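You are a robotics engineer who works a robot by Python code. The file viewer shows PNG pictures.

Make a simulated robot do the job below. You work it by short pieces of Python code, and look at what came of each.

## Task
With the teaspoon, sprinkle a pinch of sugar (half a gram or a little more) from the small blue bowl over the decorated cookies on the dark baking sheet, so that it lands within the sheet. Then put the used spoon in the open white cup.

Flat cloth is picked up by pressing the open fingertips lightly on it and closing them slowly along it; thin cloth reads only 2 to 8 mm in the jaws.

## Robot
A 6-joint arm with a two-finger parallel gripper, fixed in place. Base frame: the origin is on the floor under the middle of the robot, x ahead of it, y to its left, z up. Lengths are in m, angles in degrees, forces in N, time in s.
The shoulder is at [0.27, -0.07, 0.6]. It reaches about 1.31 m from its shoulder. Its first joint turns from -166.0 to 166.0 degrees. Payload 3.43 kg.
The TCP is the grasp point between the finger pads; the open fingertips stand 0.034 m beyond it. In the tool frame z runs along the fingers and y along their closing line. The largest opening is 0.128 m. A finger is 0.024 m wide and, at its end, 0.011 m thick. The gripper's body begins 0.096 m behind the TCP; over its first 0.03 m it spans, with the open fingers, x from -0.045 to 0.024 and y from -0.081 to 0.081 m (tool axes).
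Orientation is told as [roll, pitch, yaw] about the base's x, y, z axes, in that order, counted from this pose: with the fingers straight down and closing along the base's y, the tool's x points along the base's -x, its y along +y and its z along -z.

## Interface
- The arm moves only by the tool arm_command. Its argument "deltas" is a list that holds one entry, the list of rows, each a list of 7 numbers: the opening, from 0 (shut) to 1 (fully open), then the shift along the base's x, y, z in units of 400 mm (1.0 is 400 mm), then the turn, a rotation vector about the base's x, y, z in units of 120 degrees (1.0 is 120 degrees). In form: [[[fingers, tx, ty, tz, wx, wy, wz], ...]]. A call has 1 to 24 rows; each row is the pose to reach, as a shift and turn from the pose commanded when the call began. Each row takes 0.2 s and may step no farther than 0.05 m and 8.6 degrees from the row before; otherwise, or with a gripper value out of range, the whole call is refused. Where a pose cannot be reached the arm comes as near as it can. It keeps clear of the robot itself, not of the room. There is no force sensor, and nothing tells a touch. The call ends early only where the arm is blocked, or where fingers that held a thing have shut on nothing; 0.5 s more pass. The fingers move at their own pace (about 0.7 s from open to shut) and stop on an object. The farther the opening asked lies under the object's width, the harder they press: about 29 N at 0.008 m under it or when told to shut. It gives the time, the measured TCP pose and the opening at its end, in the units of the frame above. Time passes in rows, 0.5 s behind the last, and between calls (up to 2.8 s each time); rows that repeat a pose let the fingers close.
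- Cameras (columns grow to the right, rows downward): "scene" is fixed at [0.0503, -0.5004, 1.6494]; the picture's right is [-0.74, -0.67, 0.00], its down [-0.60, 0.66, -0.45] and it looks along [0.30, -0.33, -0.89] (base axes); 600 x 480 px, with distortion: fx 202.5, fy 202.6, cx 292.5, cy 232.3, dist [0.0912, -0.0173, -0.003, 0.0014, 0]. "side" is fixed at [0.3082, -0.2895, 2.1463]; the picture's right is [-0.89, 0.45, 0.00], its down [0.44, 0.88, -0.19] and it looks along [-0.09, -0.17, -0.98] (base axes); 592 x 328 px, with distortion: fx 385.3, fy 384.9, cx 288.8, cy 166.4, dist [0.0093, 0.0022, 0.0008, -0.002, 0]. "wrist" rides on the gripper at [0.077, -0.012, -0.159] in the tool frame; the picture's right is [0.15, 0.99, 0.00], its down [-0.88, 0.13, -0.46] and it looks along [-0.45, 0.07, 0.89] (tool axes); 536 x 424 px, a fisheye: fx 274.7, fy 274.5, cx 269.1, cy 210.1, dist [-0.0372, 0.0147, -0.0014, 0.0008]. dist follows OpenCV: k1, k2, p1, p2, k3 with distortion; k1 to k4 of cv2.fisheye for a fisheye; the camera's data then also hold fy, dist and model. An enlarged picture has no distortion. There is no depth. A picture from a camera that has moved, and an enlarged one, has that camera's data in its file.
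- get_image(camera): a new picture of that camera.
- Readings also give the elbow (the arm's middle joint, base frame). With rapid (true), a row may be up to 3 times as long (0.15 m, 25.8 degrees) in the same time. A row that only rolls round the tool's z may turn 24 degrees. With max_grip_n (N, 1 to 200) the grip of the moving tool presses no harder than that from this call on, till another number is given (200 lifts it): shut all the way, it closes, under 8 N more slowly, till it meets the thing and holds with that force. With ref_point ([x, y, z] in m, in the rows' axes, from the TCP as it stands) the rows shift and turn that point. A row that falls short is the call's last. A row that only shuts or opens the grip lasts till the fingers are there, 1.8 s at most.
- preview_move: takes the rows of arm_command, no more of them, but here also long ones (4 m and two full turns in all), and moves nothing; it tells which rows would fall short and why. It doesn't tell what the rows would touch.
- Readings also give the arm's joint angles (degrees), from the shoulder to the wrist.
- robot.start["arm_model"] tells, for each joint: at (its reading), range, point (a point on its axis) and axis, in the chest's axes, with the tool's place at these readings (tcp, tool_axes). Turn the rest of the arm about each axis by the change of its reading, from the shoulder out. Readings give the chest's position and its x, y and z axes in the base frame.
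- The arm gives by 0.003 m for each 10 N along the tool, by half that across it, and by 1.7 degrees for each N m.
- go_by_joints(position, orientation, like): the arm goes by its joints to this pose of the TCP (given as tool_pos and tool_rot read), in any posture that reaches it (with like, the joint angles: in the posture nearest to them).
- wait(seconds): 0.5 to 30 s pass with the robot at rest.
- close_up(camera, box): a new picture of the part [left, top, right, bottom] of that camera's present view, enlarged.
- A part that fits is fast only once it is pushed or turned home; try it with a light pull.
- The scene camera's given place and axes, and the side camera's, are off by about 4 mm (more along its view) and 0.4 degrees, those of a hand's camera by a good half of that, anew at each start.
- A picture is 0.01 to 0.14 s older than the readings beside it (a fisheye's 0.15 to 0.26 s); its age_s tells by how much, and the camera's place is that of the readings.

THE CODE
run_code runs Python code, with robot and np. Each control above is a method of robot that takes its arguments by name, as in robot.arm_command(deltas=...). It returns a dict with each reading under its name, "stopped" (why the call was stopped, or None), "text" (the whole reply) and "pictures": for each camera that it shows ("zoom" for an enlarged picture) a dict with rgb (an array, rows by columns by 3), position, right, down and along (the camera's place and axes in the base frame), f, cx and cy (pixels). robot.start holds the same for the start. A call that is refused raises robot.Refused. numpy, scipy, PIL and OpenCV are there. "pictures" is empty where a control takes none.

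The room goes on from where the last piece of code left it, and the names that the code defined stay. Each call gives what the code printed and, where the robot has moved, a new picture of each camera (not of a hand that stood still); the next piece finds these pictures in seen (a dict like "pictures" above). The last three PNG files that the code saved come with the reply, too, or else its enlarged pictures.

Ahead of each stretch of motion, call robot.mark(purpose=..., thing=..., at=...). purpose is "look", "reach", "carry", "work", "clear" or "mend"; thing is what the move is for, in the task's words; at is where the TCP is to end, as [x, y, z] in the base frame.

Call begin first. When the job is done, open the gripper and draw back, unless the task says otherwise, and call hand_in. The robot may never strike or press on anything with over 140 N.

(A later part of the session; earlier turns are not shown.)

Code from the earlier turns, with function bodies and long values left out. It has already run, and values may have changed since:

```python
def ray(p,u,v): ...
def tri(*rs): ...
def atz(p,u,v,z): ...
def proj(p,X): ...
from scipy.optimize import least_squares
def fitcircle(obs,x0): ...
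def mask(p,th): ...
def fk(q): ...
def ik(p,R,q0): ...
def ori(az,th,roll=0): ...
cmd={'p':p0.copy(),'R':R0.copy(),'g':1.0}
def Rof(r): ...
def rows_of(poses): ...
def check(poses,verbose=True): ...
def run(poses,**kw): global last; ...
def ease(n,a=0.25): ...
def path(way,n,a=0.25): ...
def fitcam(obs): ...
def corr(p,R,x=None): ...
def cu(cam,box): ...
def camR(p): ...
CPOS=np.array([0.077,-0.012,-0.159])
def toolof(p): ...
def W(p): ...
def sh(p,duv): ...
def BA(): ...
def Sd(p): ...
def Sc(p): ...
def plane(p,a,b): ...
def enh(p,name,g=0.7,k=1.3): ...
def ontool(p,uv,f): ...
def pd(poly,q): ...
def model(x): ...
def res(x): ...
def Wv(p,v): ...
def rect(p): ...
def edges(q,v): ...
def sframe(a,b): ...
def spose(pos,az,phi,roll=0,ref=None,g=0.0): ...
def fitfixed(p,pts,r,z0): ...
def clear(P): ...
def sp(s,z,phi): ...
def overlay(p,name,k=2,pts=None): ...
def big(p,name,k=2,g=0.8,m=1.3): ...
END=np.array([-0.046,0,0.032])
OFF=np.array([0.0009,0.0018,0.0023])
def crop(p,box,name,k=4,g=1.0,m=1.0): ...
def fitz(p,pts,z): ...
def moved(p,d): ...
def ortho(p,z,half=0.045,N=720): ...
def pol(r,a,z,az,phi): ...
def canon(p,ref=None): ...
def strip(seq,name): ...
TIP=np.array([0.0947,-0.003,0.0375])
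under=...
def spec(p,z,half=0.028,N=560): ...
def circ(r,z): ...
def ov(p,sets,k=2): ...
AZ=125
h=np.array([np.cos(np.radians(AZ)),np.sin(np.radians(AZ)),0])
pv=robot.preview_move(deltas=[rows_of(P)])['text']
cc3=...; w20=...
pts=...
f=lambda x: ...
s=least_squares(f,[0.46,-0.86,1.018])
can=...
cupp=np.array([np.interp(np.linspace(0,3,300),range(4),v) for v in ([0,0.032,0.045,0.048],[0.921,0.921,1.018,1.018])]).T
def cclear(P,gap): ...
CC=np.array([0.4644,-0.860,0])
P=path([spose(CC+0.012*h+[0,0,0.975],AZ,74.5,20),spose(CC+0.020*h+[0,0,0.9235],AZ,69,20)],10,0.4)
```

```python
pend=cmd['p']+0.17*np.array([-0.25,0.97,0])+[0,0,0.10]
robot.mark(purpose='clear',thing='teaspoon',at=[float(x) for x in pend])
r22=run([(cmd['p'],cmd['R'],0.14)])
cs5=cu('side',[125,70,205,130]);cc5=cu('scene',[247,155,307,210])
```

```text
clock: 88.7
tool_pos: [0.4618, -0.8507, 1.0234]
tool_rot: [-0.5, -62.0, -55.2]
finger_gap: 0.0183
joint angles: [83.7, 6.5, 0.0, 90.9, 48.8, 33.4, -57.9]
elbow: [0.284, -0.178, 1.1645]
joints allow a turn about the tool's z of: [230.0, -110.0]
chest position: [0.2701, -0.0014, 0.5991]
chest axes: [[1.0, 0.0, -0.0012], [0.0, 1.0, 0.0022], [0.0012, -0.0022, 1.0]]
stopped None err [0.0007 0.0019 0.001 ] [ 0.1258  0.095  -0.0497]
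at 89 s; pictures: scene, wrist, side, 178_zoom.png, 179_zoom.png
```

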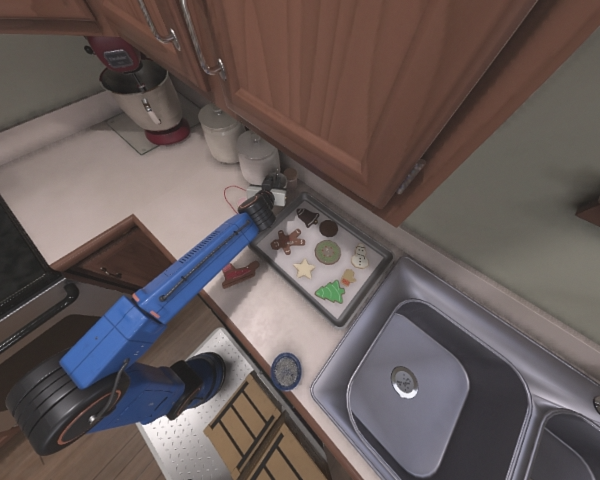

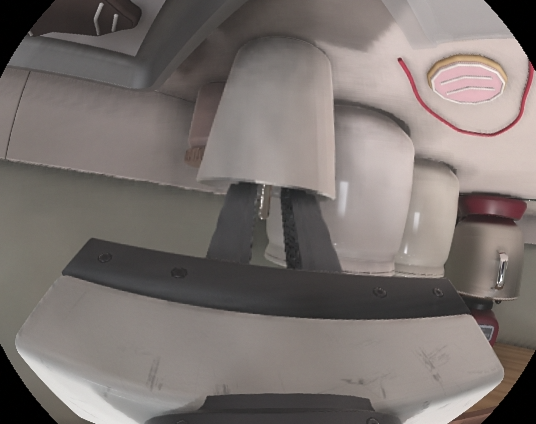

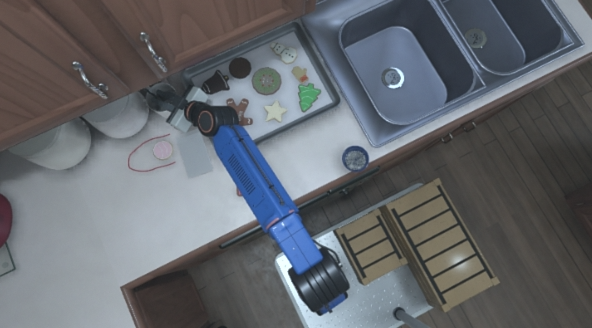

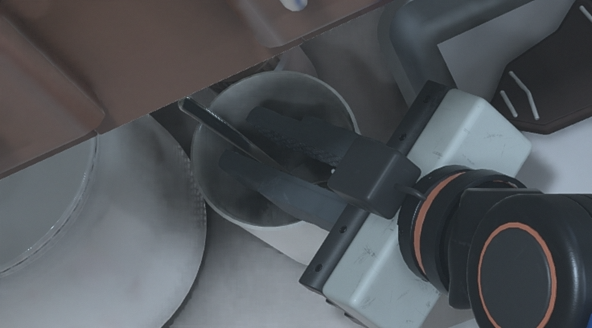

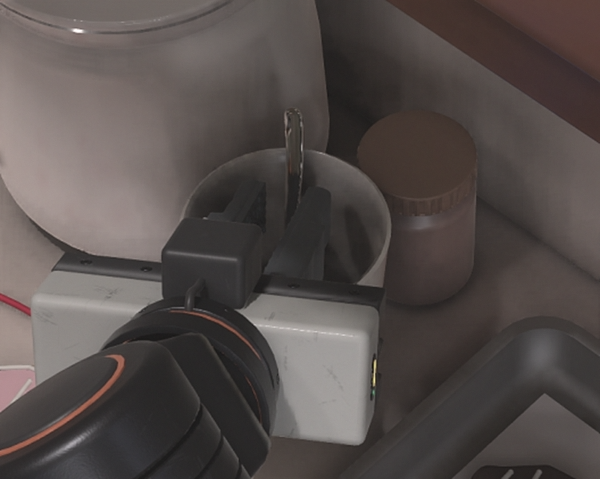

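```python
p,R=cmd['p'].copy(),cmd['R'].copy()
pend=np.array([0.44,-0.67,1.12])
P=path([(p+0.02*h+[0,0,0.04],R,0.14),(p+0.055*h+[0.015,0.02,0.075],R,0.35),(pend,R,1.0)],9,0.3)
cclear(P[:4],0.02);check(P)
robot.mark(purpose='clear',thing='teaspoon',at=[float(x) for x in pend])
r23=run(P)
f1=cu('side',[125,70,205,130]);f2=cu('scene',[225,160,405,335]);f3=cu('scene',[245,290,365,400])
big(f1,'o.png',1,0.9,1.3);big(f2,'o1.png',2,1,1.3);big(f3,'o2.png',2,1,1.1)
```

```text
[np.float64(0.0081), np.float64(0.0089)] end [ 0.488 -0.89   1.057] to canister 0.118 cam z 1.035
[np.float64(0.0213), np.float64(0.0027)] end [ 0.482 -0.884  1.076] to canister 0.125 cam z 1.054
[np.float64(0.0336), np.float64(0.0006)] end [ 0.477 -0.867  1.1  ] to canister 0.134 cam z 1.079
[np.float64(0.0518), np.float64(0.0115)] end [ 0.474 -0.836  1.122] to canister 0.149 cam z 1.1
[ 0.459 -0.851  1.029] step 0.007 0.0 [ 84.   7.  90.  49.  34. -58.] wr [ 0.33 -0.67  1.15] el [ 0.28 -0.18  1.16] g 0.14
[ 0.453 -0.845  1.048] step 0.021 0.0 [ 84.   6.  89.  47.  35. -56.] wr [ 0.33 -0.66  1.17] el [ 0.28 -0.17  1.16] g 0.14
[ 0.448 -0.828  1.072] step 0.030 0.0 [ 85.   4.  88.  45.  37. -53.] wr [ 0.32 -0.64  1.19] el [ 0.28 -0.16  1.17] g 0.16
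[ 0.445 -0.797  1.094] step 0.037 0.0 [ 85.   1.  89.  43.  39. -51.] wr [ 0.32 -0.61  1.21] el [ 0.28 -0.13  1.17] g 0.30
[ 0.443 -0.765  1.105] step 0.034 0.0 [ 85.  -2.  91.  42.  40. -50.] wr [ 0.32 -0.58  1.22] el [ 0.27 -0.1   1.17] g 0.46
[ 0.442 -0.731  1.113] step 0.035 0.0 [ 84.  -5.  94.  41.  40. -48.] wr [ 0.32 -0.55  1.23] el [ 0.27 -0.06  1.17] g 0.64
[ 0.44  -0.698  1.119] step 0.033 0.0 [ 84.  -8.  96.  40.  41. -47.] wr [ 0.32 -0.51  1.24] el [ 0.27 -0.03  1.17] g 0.83
[ 0.44  -0.677  1.12 ] step 0.021 0.0 [ 84. -10.  98.  40.  41. -47.] wr [ 0.32 -0.49  1.24] el [ 0.26 -0.01  1.17] g 0.96
[ 0.44 -0.67  1.12] step 0.007 0.0 [ 84. -11.  98.  40.  41. -46.] wr [ 0.32 -0.49  1.24] el [ 0.26 -0.    1.17] g 1.00
every row is in reach
clock: 94.1
tool_pos: [0.4399, -0.6686, 1.1194]
tool_rot: [-0.9, -62.3, -54.5]
finger_gap: 0.1277
joint angles: [84.1, -11.4, 0.0, 98.6, 40.1, 40.9, -47.1]
elbow: [0.2628, -0.0019, 1.1703]
joints allow a turn about the tool's z of: [220.0, -120.0]
chest position: [0.2701, -0.0009, 0.5991]
chest axes: [[1.0, 0.0, -0.0011], [0.0, 1.0, 0.0013], [0.0011, -0.0013, 1.0]]
stopped None err [-0.0001  0.0014 -0.0006] [-0.2273  0.0753  0.2963]
at 94 s; pictures: scene, wrist, side, o.png, o1.png, o2.png
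```

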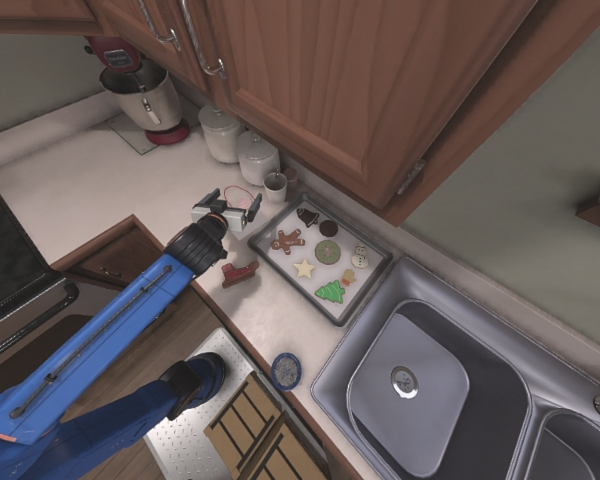

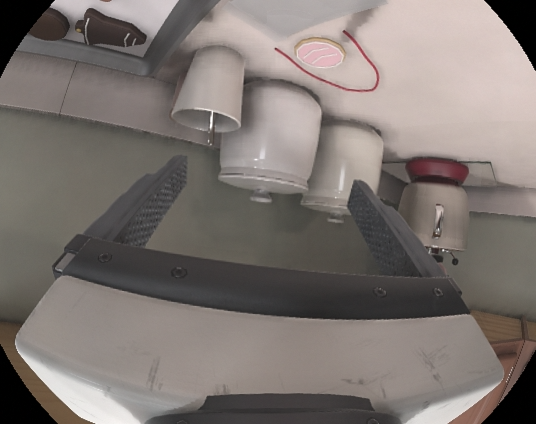

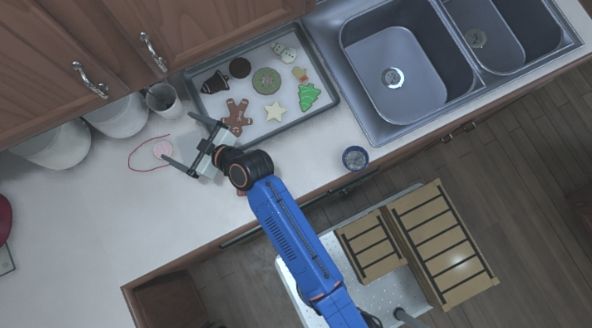

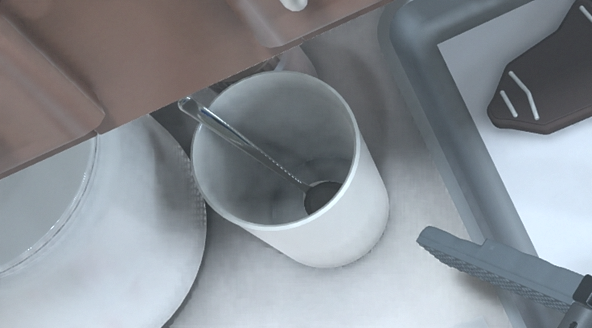

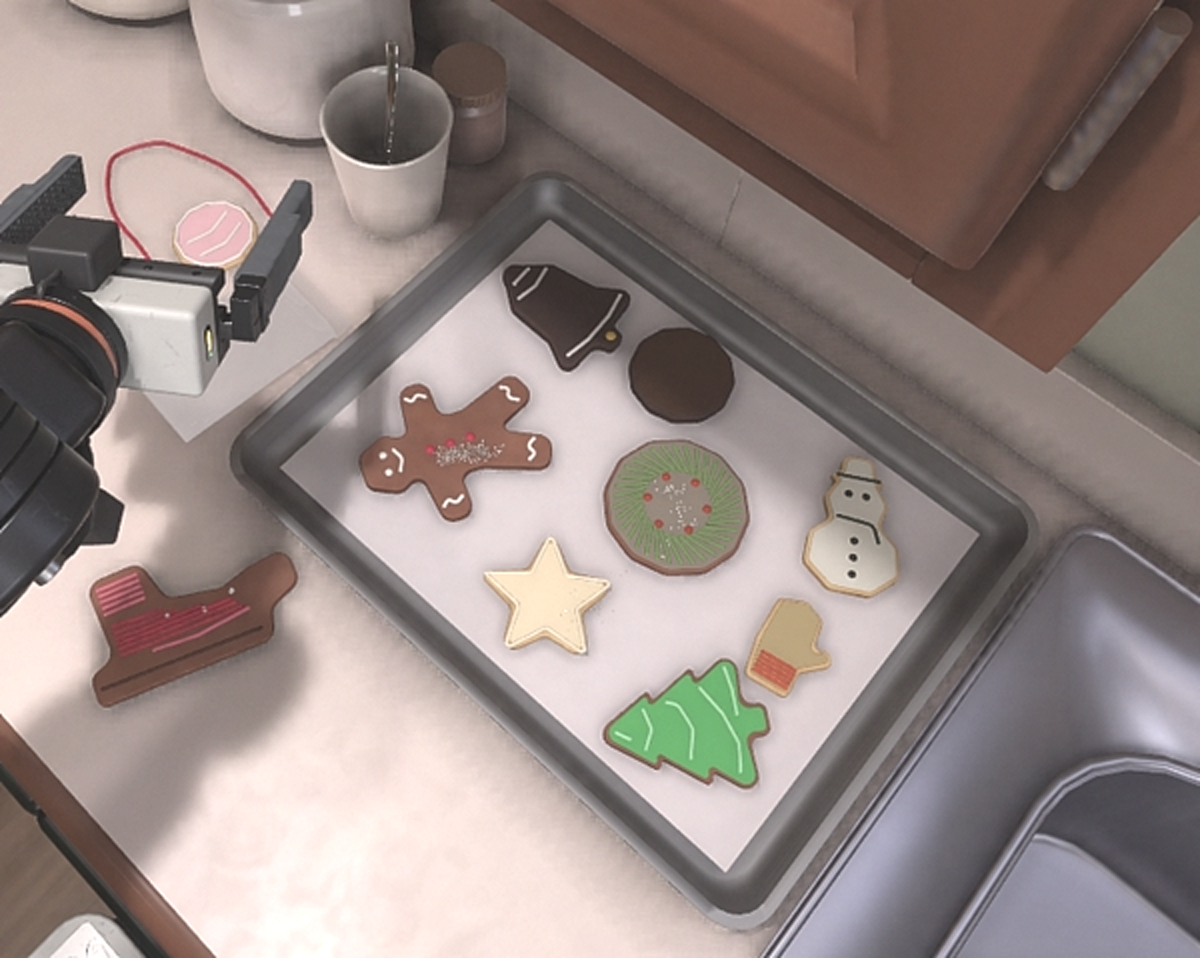

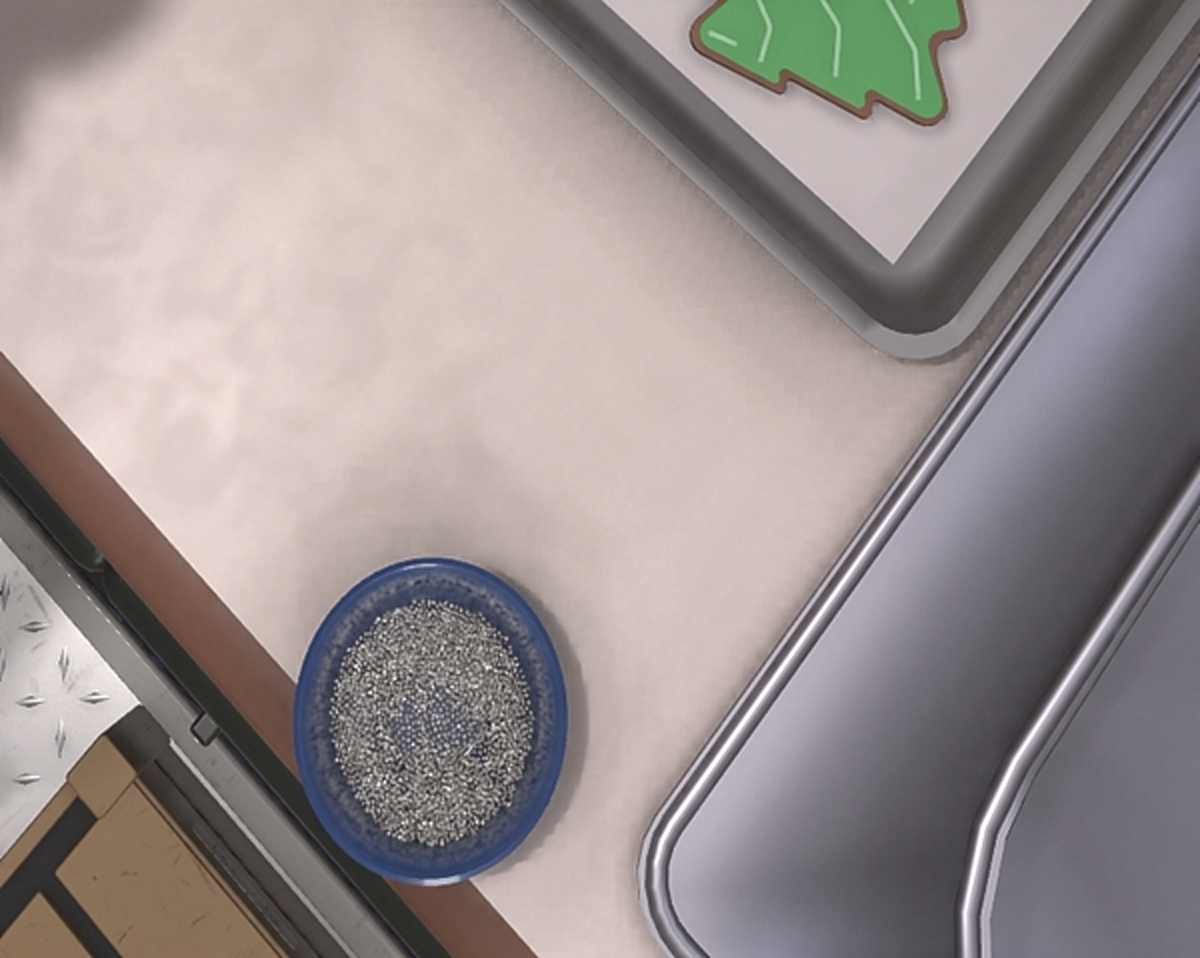

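Request:
hand_in()

```text
Handed in.
```

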